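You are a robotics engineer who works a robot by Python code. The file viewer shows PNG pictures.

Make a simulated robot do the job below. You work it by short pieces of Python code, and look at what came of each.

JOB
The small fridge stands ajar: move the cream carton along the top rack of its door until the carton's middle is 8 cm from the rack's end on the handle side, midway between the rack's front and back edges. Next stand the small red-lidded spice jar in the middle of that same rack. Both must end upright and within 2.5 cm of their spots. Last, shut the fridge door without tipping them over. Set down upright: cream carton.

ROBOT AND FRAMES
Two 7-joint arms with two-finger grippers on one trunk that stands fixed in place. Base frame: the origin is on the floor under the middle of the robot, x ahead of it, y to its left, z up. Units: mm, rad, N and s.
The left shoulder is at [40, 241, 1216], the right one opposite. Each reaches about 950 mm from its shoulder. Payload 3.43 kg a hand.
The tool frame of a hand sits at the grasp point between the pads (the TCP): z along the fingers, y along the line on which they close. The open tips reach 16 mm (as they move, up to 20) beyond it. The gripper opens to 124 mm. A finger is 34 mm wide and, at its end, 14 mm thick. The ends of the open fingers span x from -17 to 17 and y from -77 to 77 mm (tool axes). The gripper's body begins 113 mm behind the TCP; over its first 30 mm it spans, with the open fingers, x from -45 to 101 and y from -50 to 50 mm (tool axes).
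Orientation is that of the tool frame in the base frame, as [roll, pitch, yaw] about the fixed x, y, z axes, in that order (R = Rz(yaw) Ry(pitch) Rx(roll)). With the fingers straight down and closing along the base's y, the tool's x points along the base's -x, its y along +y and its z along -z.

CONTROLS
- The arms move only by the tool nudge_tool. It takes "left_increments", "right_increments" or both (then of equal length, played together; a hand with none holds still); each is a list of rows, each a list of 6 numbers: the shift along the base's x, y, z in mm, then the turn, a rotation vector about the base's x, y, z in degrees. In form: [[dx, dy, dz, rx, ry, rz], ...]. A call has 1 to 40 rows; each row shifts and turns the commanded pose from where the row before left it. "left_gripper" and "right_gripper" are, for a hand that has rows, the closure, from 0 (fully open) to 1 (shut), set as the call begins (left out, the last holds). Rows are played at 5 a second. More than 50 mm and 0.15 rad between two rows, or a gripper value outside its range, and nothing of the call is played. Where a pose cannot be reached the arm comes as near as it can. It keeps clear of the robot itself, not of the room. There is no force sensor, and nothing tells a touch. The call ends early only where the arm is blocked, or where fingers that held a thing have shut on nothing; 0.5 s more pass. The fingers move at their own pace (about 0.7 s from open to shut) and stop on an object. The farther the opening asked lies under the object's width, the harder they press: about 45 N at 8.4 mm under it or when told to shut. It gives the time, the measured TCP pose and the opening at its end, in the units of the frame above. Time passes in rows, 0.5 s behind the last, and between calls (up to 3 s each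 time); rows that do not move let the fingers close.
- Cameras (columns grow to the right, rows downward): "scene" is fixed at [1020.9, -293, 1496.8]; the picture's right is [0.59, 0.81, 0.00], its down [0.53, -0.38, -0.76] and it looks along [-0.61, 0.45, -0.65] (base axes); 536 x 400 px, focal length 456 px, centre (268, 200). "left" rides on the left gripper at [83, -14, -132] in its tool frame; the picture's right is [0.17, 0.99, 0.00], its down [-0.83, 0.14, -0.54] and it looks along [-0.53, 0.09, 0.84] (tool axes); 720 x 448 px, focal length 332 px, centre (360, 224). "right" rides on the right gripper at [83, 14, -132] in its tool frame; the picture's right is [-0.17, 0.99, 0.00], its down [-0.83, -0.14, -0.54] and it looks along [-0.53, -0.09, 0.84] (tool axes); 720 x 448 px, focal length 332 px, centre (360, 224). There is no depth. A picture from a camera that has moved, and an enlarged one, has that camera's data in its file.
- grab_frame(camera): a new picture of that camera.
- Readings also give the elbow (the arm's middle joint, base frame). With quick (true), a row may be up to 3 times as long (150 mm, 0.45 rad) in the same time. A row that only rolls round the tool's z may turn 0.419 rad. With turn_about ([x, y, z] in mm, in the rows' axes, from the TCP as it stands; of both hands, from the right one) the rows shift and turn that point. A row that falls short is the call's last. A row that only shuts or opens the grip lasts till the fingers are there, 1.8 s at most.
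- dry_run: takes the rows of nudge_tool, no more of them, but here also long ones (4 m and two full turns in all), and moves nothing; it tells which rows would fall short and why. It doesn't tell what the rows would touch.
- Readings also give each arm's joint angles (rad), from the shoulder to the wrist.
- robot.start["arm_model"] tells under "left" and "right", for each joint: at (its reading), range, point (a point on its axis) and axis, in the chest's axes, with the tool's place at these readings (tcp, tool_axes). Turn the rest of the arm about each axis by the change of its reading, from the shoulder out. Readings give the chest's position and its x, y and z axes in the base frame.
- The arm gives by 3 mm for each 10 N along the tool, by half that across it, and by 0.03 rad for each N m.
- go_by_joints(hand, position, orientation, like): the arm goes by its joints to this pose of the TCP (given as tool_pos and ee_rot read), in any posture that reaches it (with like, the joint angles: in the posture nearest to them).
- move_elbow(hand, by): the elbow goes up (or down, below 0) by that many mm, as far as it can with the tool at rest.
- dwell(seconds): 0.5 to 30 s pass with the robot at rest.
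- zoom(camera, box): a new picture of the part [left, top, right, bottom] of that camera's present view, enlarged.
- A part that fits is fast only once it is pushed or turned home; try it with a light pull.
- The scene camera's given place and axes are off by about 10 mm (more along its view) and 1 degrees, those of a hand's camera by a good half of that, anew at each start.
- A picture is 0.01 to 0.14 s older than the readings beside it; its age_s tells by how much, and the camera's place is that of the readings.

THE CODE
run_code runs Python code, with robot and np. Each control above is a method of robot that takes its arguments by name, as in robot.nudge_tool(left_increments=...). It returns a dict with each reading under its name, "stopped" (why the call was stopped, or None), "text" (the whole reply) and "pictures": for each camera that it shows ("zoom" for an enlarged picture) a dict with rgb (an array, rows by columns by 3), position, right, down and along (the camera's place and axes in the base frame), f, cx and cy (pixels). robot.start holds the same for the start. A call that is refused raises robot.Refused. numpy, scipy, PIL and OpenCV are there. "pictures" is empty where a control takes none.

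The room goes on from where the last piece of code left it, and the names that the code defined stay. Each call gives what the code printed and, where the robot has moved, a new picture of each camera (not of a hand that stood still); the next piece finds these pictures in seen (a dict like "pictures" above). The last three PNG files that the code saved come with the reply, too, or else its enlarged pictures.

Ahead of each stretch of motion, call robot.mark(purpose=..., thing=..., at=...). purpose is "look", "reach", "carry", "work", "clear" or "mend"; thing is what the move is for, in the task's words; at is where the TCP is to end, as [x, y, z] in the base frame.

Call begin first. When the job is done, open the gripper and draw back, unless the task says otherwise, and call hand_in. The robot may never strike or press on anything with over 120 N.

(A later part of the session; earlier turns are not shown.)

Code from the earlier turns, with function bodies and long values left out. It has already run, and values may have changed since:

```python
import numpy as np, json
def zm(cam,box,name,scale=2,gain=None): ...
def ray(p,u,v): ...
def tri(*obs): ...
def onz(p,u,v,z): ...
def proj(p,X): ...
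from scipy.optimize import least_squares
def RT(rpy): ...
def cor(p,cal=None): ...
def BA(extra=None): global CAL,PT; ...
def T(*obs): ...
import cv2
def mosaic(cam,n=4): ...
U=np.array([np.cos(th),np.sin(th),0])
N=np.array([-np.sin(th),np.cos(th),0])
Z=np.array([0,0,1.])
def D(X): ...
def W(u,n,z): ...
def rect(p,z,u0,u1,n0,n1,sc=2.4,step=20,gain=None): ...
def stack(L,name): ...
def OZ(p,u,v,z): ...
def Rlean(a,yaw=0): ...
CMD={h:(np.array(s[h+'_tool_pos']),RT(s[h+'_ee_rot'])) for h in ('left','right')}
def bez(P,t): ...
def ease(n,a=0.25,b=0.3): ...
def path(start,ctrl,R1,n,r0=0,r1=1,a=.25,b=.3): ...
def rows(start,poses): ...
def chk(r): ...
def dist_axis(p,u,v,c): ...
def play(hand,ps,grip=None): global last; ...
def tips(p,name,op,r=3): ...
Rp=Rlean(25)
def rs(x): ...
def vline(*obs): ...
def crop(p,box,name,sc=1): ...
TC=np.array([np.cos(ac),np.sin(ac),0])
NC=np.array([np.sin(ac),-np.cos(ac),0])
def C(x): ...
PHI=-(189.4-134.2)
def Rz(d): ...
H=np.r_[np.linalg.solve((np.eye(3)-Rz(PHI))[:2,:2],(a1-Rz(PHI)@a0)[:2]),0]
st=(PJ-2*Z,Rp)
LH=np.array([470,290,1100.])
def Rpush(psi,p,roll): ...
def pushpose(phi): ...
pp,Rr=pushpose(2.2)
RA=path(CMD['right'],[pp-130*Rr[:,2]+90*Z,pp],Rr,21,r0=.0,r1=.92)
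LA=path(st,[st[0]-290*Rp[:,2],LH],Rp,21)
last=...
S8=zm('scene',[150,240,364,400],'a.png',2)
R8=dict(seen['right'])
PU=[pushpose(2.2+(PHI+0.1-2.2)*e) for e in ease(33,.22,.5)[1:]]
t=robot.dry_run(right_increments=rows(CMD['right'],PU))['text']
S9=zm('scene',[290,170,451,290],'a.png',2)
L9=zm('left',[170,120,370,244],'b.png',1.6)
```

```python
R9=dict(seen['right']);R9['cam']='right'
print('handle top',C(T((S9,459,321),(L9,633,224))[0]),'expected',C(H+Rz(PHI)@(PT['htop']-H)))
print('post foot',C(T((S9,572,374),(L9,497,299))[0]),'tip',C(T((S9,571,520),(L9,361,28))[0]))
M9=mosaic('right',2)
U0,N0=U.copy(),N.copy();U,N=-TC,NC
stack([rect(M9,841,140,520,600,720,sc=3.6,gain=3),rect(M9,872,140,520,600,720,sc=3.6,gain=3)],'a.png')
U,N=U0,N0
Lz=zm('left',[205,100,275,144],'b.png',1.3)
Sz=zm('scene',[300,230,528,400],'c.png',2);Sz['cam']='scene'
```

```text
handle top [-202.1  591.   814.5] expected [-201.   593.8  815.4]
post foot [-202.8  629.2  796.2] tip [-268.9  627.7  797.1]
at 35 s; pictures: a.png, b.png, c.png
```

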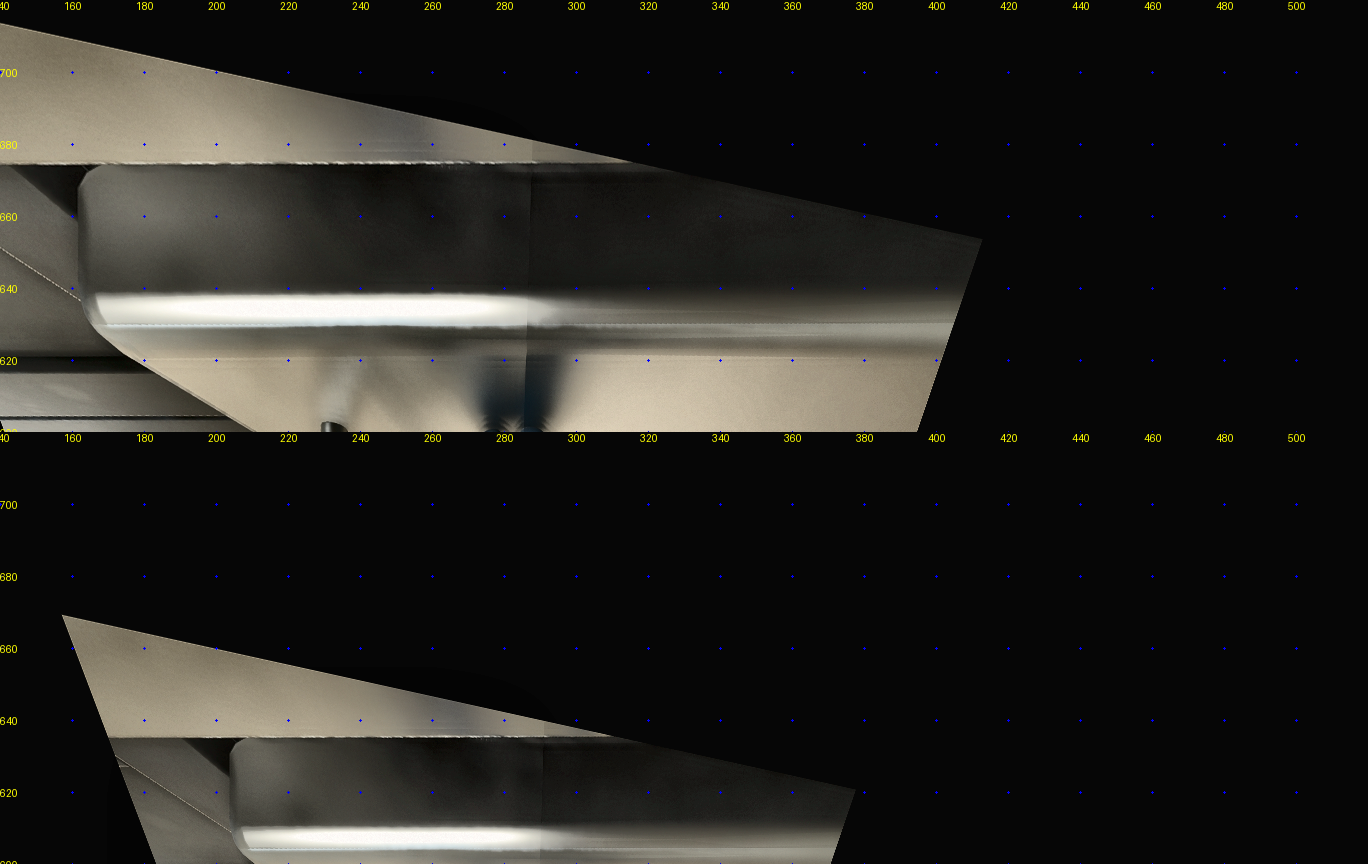

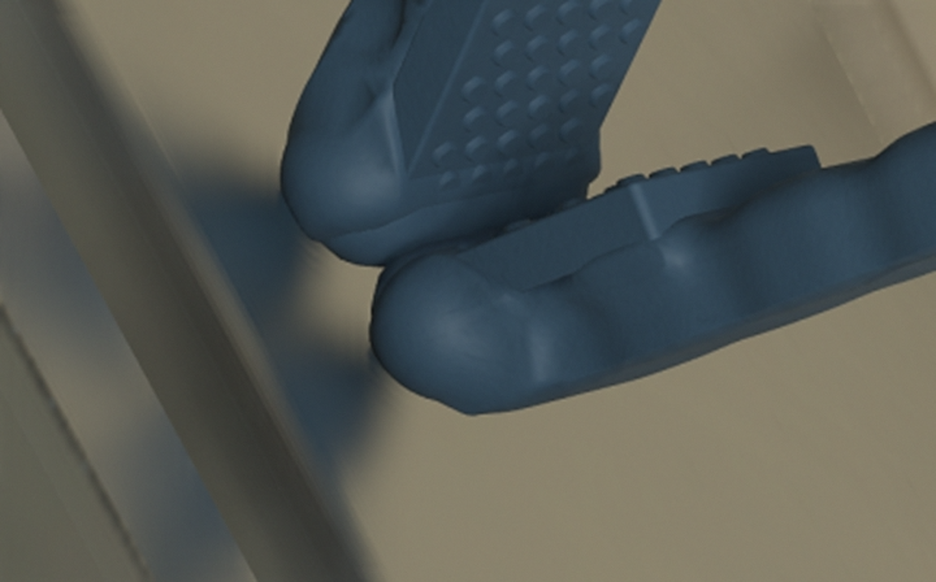

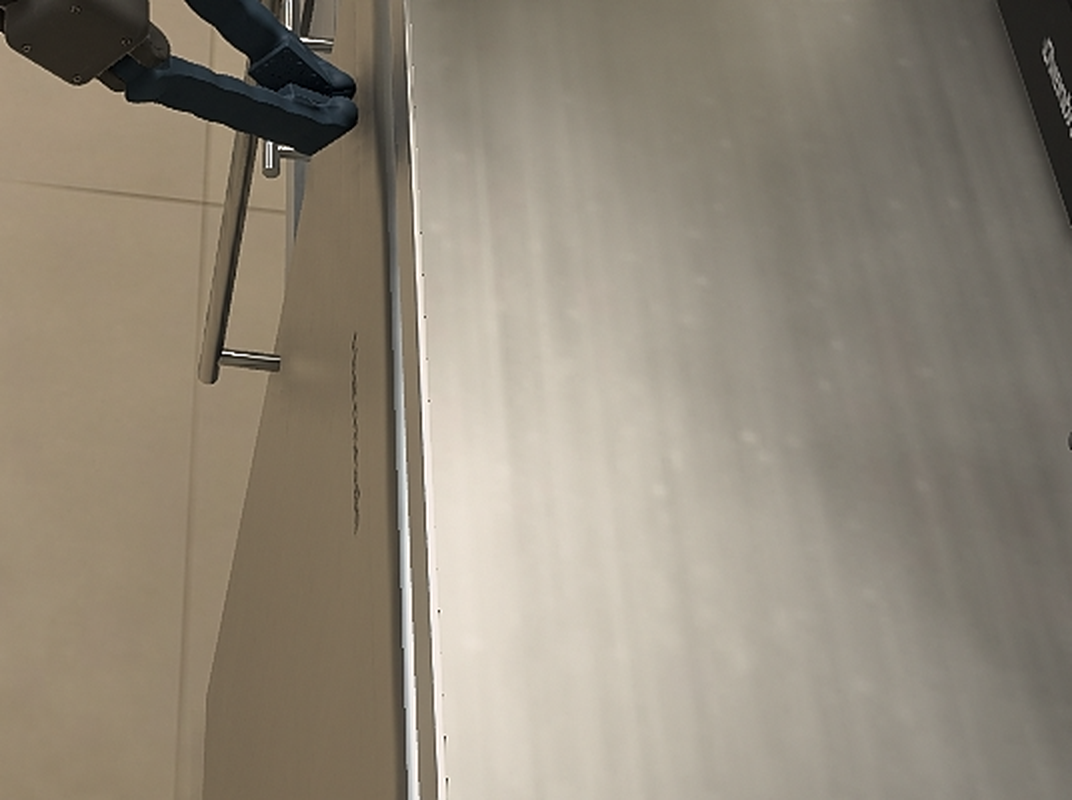

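```python
from scipy.ndimage import gaussian_filter
def edge_angle(p,z,t0,t1,n0,n1,sc=8):
    q=cor(p);tt,nn=np.meshgrid(np.arange(t0,t1,0.5),np.arange(n0,n1,1/sc))
    X=tt[...,None]*TC+nn[...,None]*NC+z*Z-q['position'];w=X@q['along']
    im=cv2.remap(p['rgb'],(q['cx']+q['f']*(X@q['right'])/w-.5).astype('f4'),(q['cy']+q['f']*(X@q['down'])/w-.5).astype('f4'),cv2.INTER_CUBIC).mean(2)
    g=np.abs(gaussian_filter(im,(2,6),order=(1,0)));e=nn[g.argmax(0),0];t=tt[0]
    o=least_squares(lambda x:x[0]*(t-t.mean())+x[1]-e,[0,np.median(e)],loss='cauchy',f_scale=0.2)
    return round(np.degrees(o.x[0]),2),round(o.x[1],1),round(np.median(np.abs(o.fun)),2)
print('door top edge',edge_angle(M9,841,-395,-175,629,631.8),'counter lower edge',edge_angle(M9,841,-300,-130,671,677))
for n,a,b in (('door',(378,100),(405,798)),('counter',(414,100),(447,798))):
    z=835 if n=='door' else 910;print(n,C(OZ(Sz,*a,z)),C(OZ(Sz,*b,z)))
```

```text
door top edge (np.float64(-0.29), np.float64(629.9), np.float64(0.09)) counter lower edge (np.float64(-0.09), np.float64(674.6), np.float64(0.05))
door [-311.6  630.4  835. ] [-607.   632.2  835. ]
counter [-379.4  631.1  910. ] [-641.9  631.3  910. ]
at 35 s; pictures: none, as the robot has not moved
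```

```python
p,R=CMD['right'];pe=p+4.5*NC
robot.mark(purpose='work',thing='fridge door',at=pe.round(1).tolist())
play('right',[(p+2.5*NC,R),(pe,R)])
print(C(last['right_tool_pos']),C(pe))
def doorcheck():
    global S10,L10
    S10=zm('scene',[290,170,451,290],'a.png',2);S10['cam']='scene'
    L10=zm('left',[170,120,370,244],'b.png',1.6);L10['cam']='left'
    o=[]
    for A_,B_,(u,v) in ((S9,S10,(459,321)),(L9,L10,(633,224))):
        r=16 if A_ is S9 else 28
        m=cv2.matchTemplate(B_['rgb'][v-60:v+60,u-60:u+60],A_['rgb'][v-r:v+r,u-r:u+r],cv2.TM_CCOEFF_NORMED);_,sc_,_,l=cv2.minMaxLoc(m);o.append((B_,u-60+l[0]+r,v-60+l[1]+r));print(o[-1][1:],round(sc_,2))
    print('handle top',C(T(*o)[0]))
doorcheck()
M10=mosaic('right',2)
print('door top edge',[edge_angle(M10,841,-395,-175,a,a+2.8) for a in (629,630,631,632)],'counter lower edge',edge_angle(M10,841,-300,-130,668,677))
```

```text
(2, np.float64(2.5), np.float64(0.0))
stopped None pos [627.6 224.8 791.1] door frame [656.1 118.1 791.1] err [-3.6 -5.3  1.1] [ 0.15  0.13 -0.14] open 0.0 [0.874, -0.035, -1.302, 1.119, -2.834, 0.726, 0.241] [326.0, -198.7, 986.3]
[-276.4  606.7  791.1] [-275.1  612.9  790. ]
(459, 321) 1.0
(631, 225) 0.99
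handle top [-202.2  591.1  814.6]
door top edge [(np.float64(-0.29), np.float64(629.8), np.float64(0.1)), (np.float64(0.16), np.float64(630.5), np.float64(0.1)), (np.float64(-0.58), np.float64(632.1), np.float64(0.25)), (np.float64(-0.62), np.float64(632.9), np.float64(0.31))] counter lower edge (np.float64(-0.12), np.float64(674.2), np.float64(0.04))
at 36 s; pictures: scene, a.png, b.png
```

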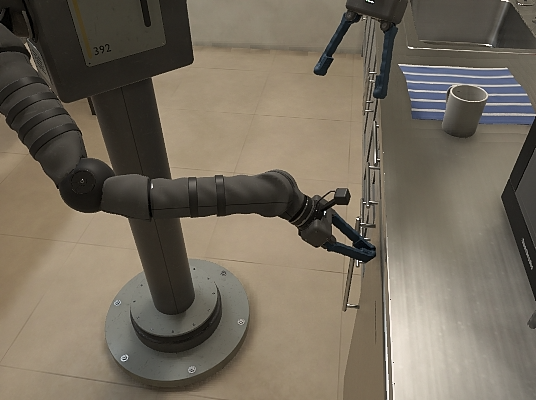

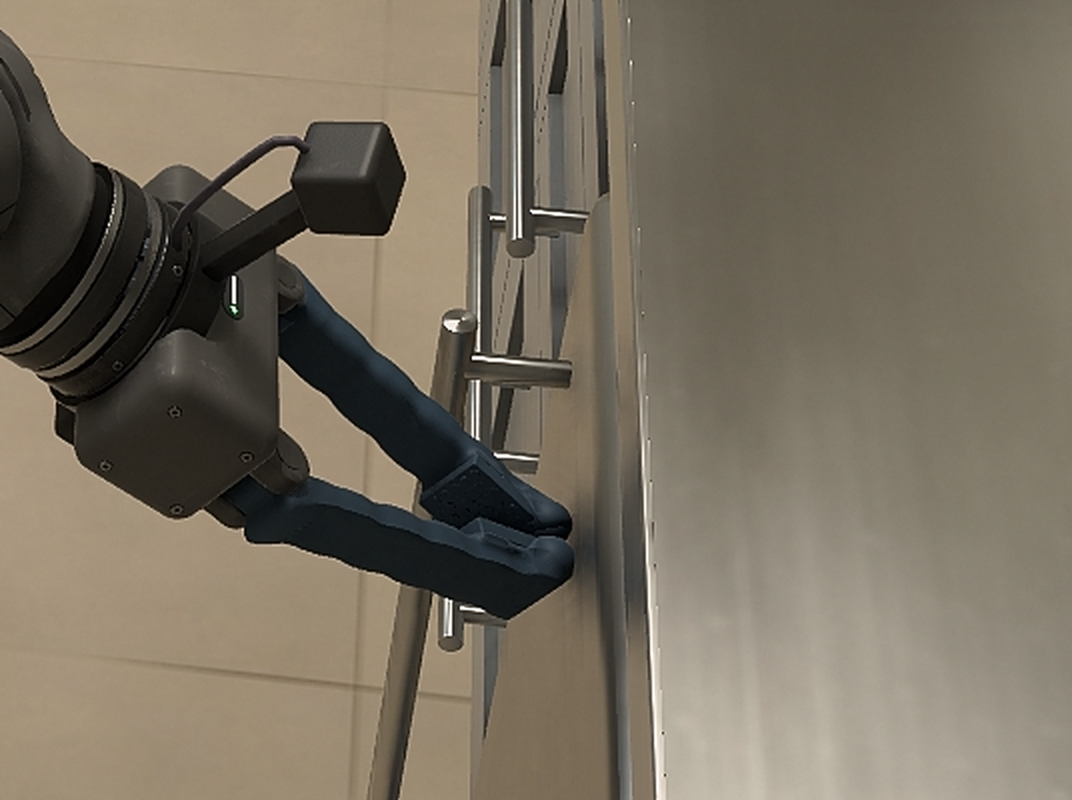

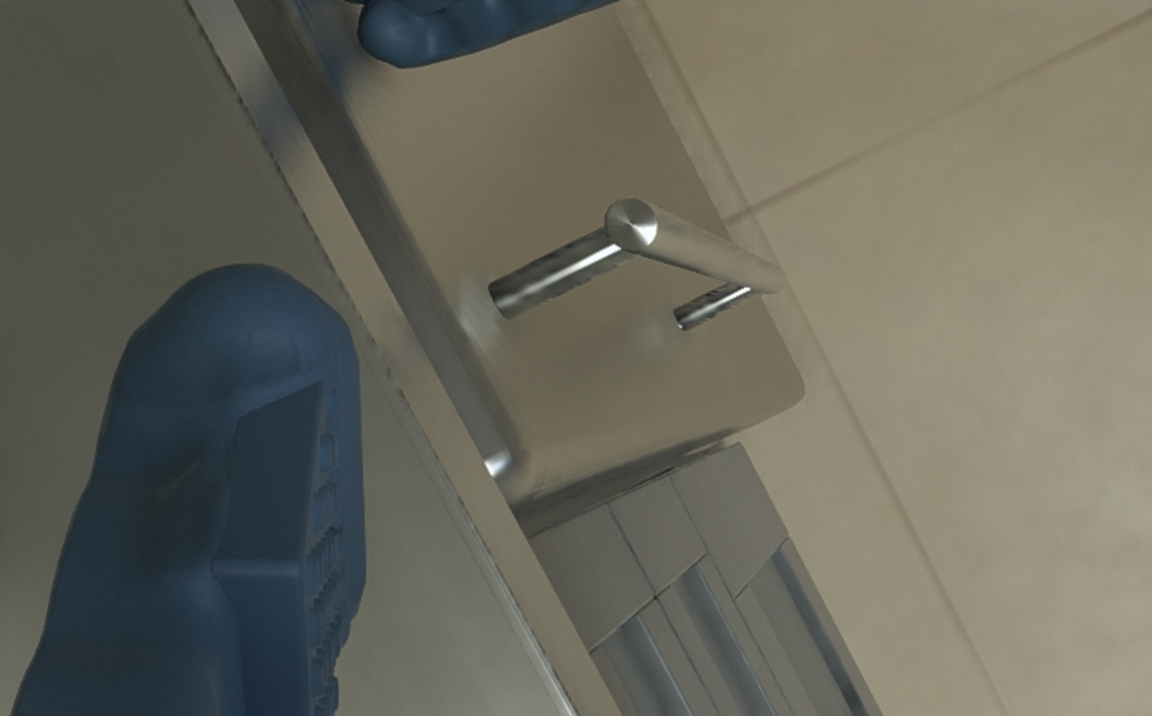

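```python
p,R=CMD['right'];dirn=-R[:,2]-0.3*TC;dirn/=np.linalg.norm(dirn);end=p+170*dirn
ps=path(CMD['right'],[end],R,10)
t=robot.dry_run(right_increments=rows(CMD['right'],ps))['text'];print(t);assert t.startswith('every row')
robot.mark(purpose='clear',thing='fridge door',at=end.round(1).tolist())
play('right',ps[:5]);play('right',ps[5:],0)
doorcheck()
```

```text
every row is in reach
(5, np.float64(23.3), np.float64(0.0))
stopped None pos [603.5 161.  841.1] door frame [621.8  59.2 841.1] err [-1.2 -2.1 -0.3] [0.26 0.08 0.02] open 0.0 [0.983, 0.216, -1.419, 1.504, -2.854, 0.857, 0.412] [348.3, -289.4, 1017.8]
(5, np.float64(23.3), np.float64(0.0))
stopped None pos [580.2 101.8 889.7] door frame [589.    4.6 889.7] err [-0.1  0.3  0.9] [ 0.07 -0.04  0.03] open 124.0 [1.037, 0.408, -1.412, 1.782, -2.843, 0.97, 0.429] [344.4, -356.1, 1042.2]
(459, 321) 0.99
(633, 224) 0.99
handle top [-202.1  591.   814.4]
at 39 s; pictures: scene, right, a.png, b.png
```

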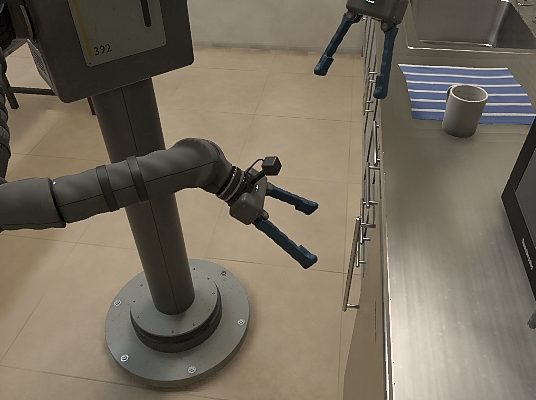

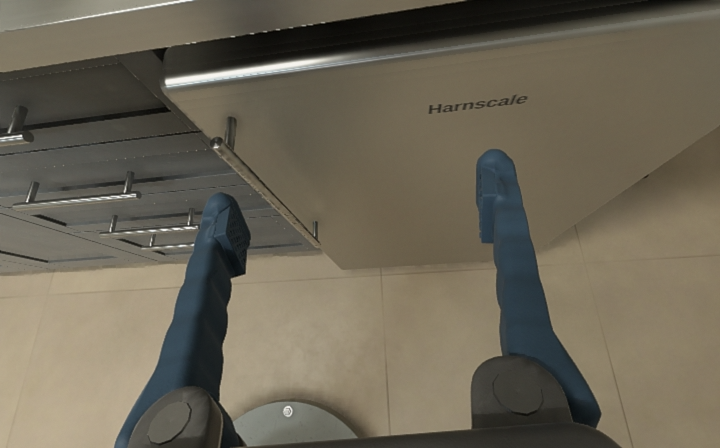

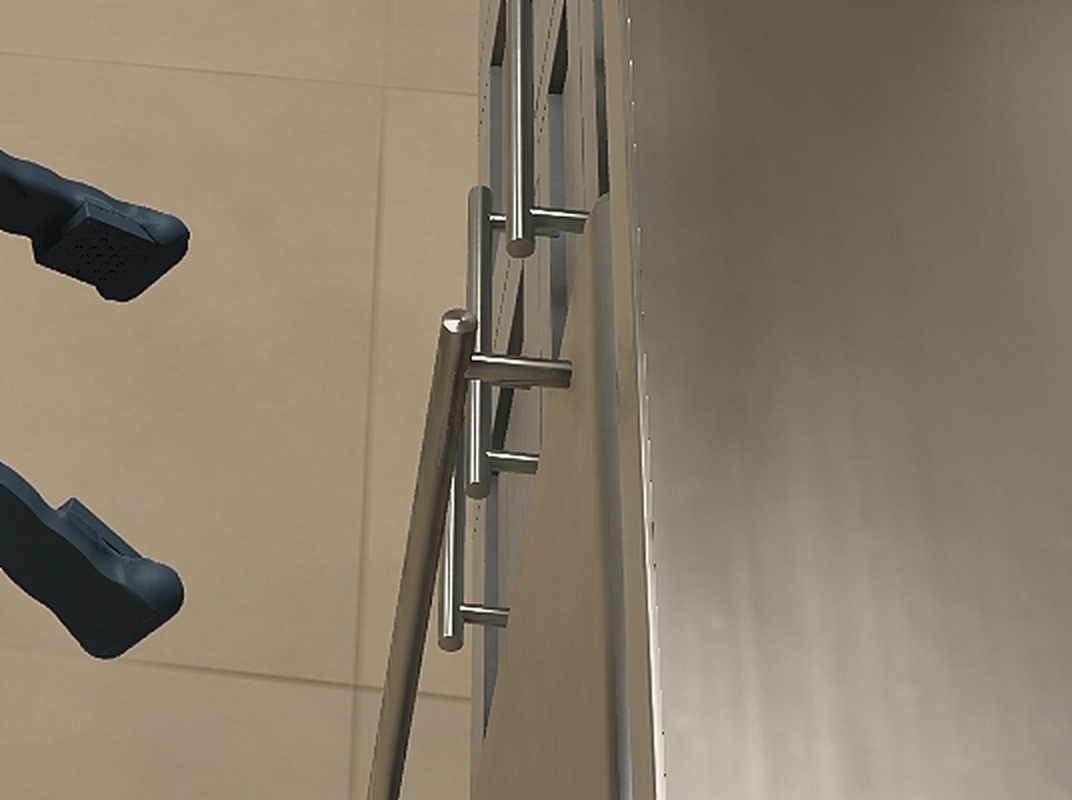

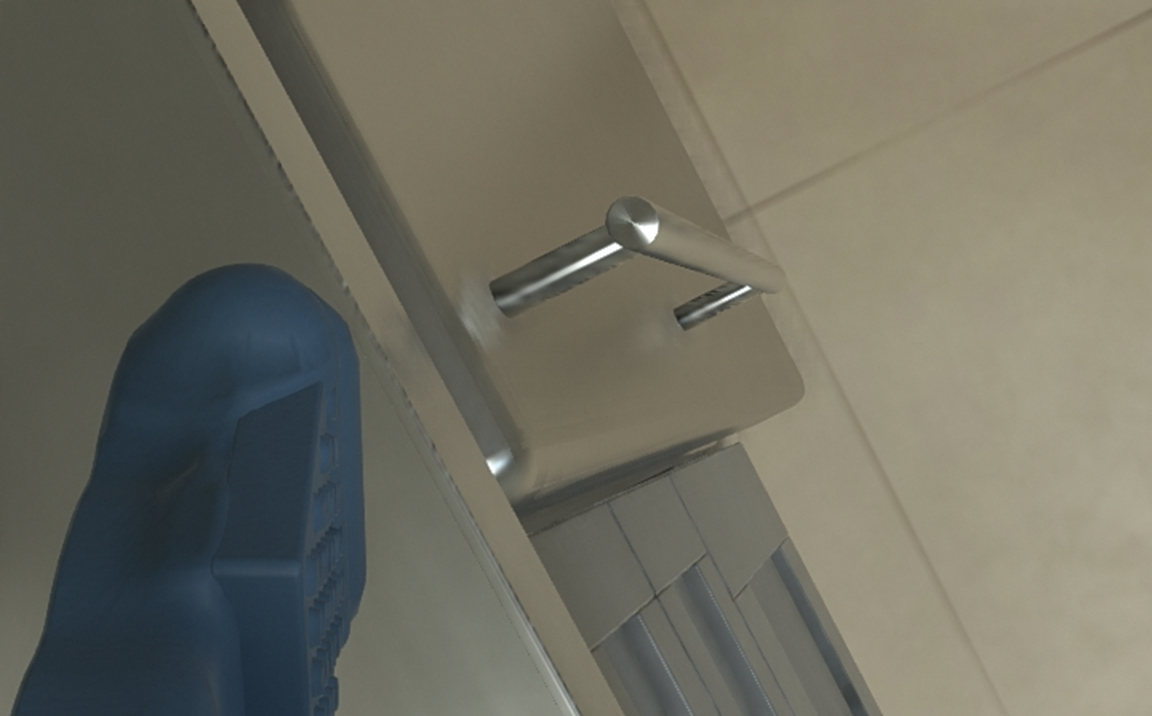

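Request:
hand_in()

```text
Handed in.
```

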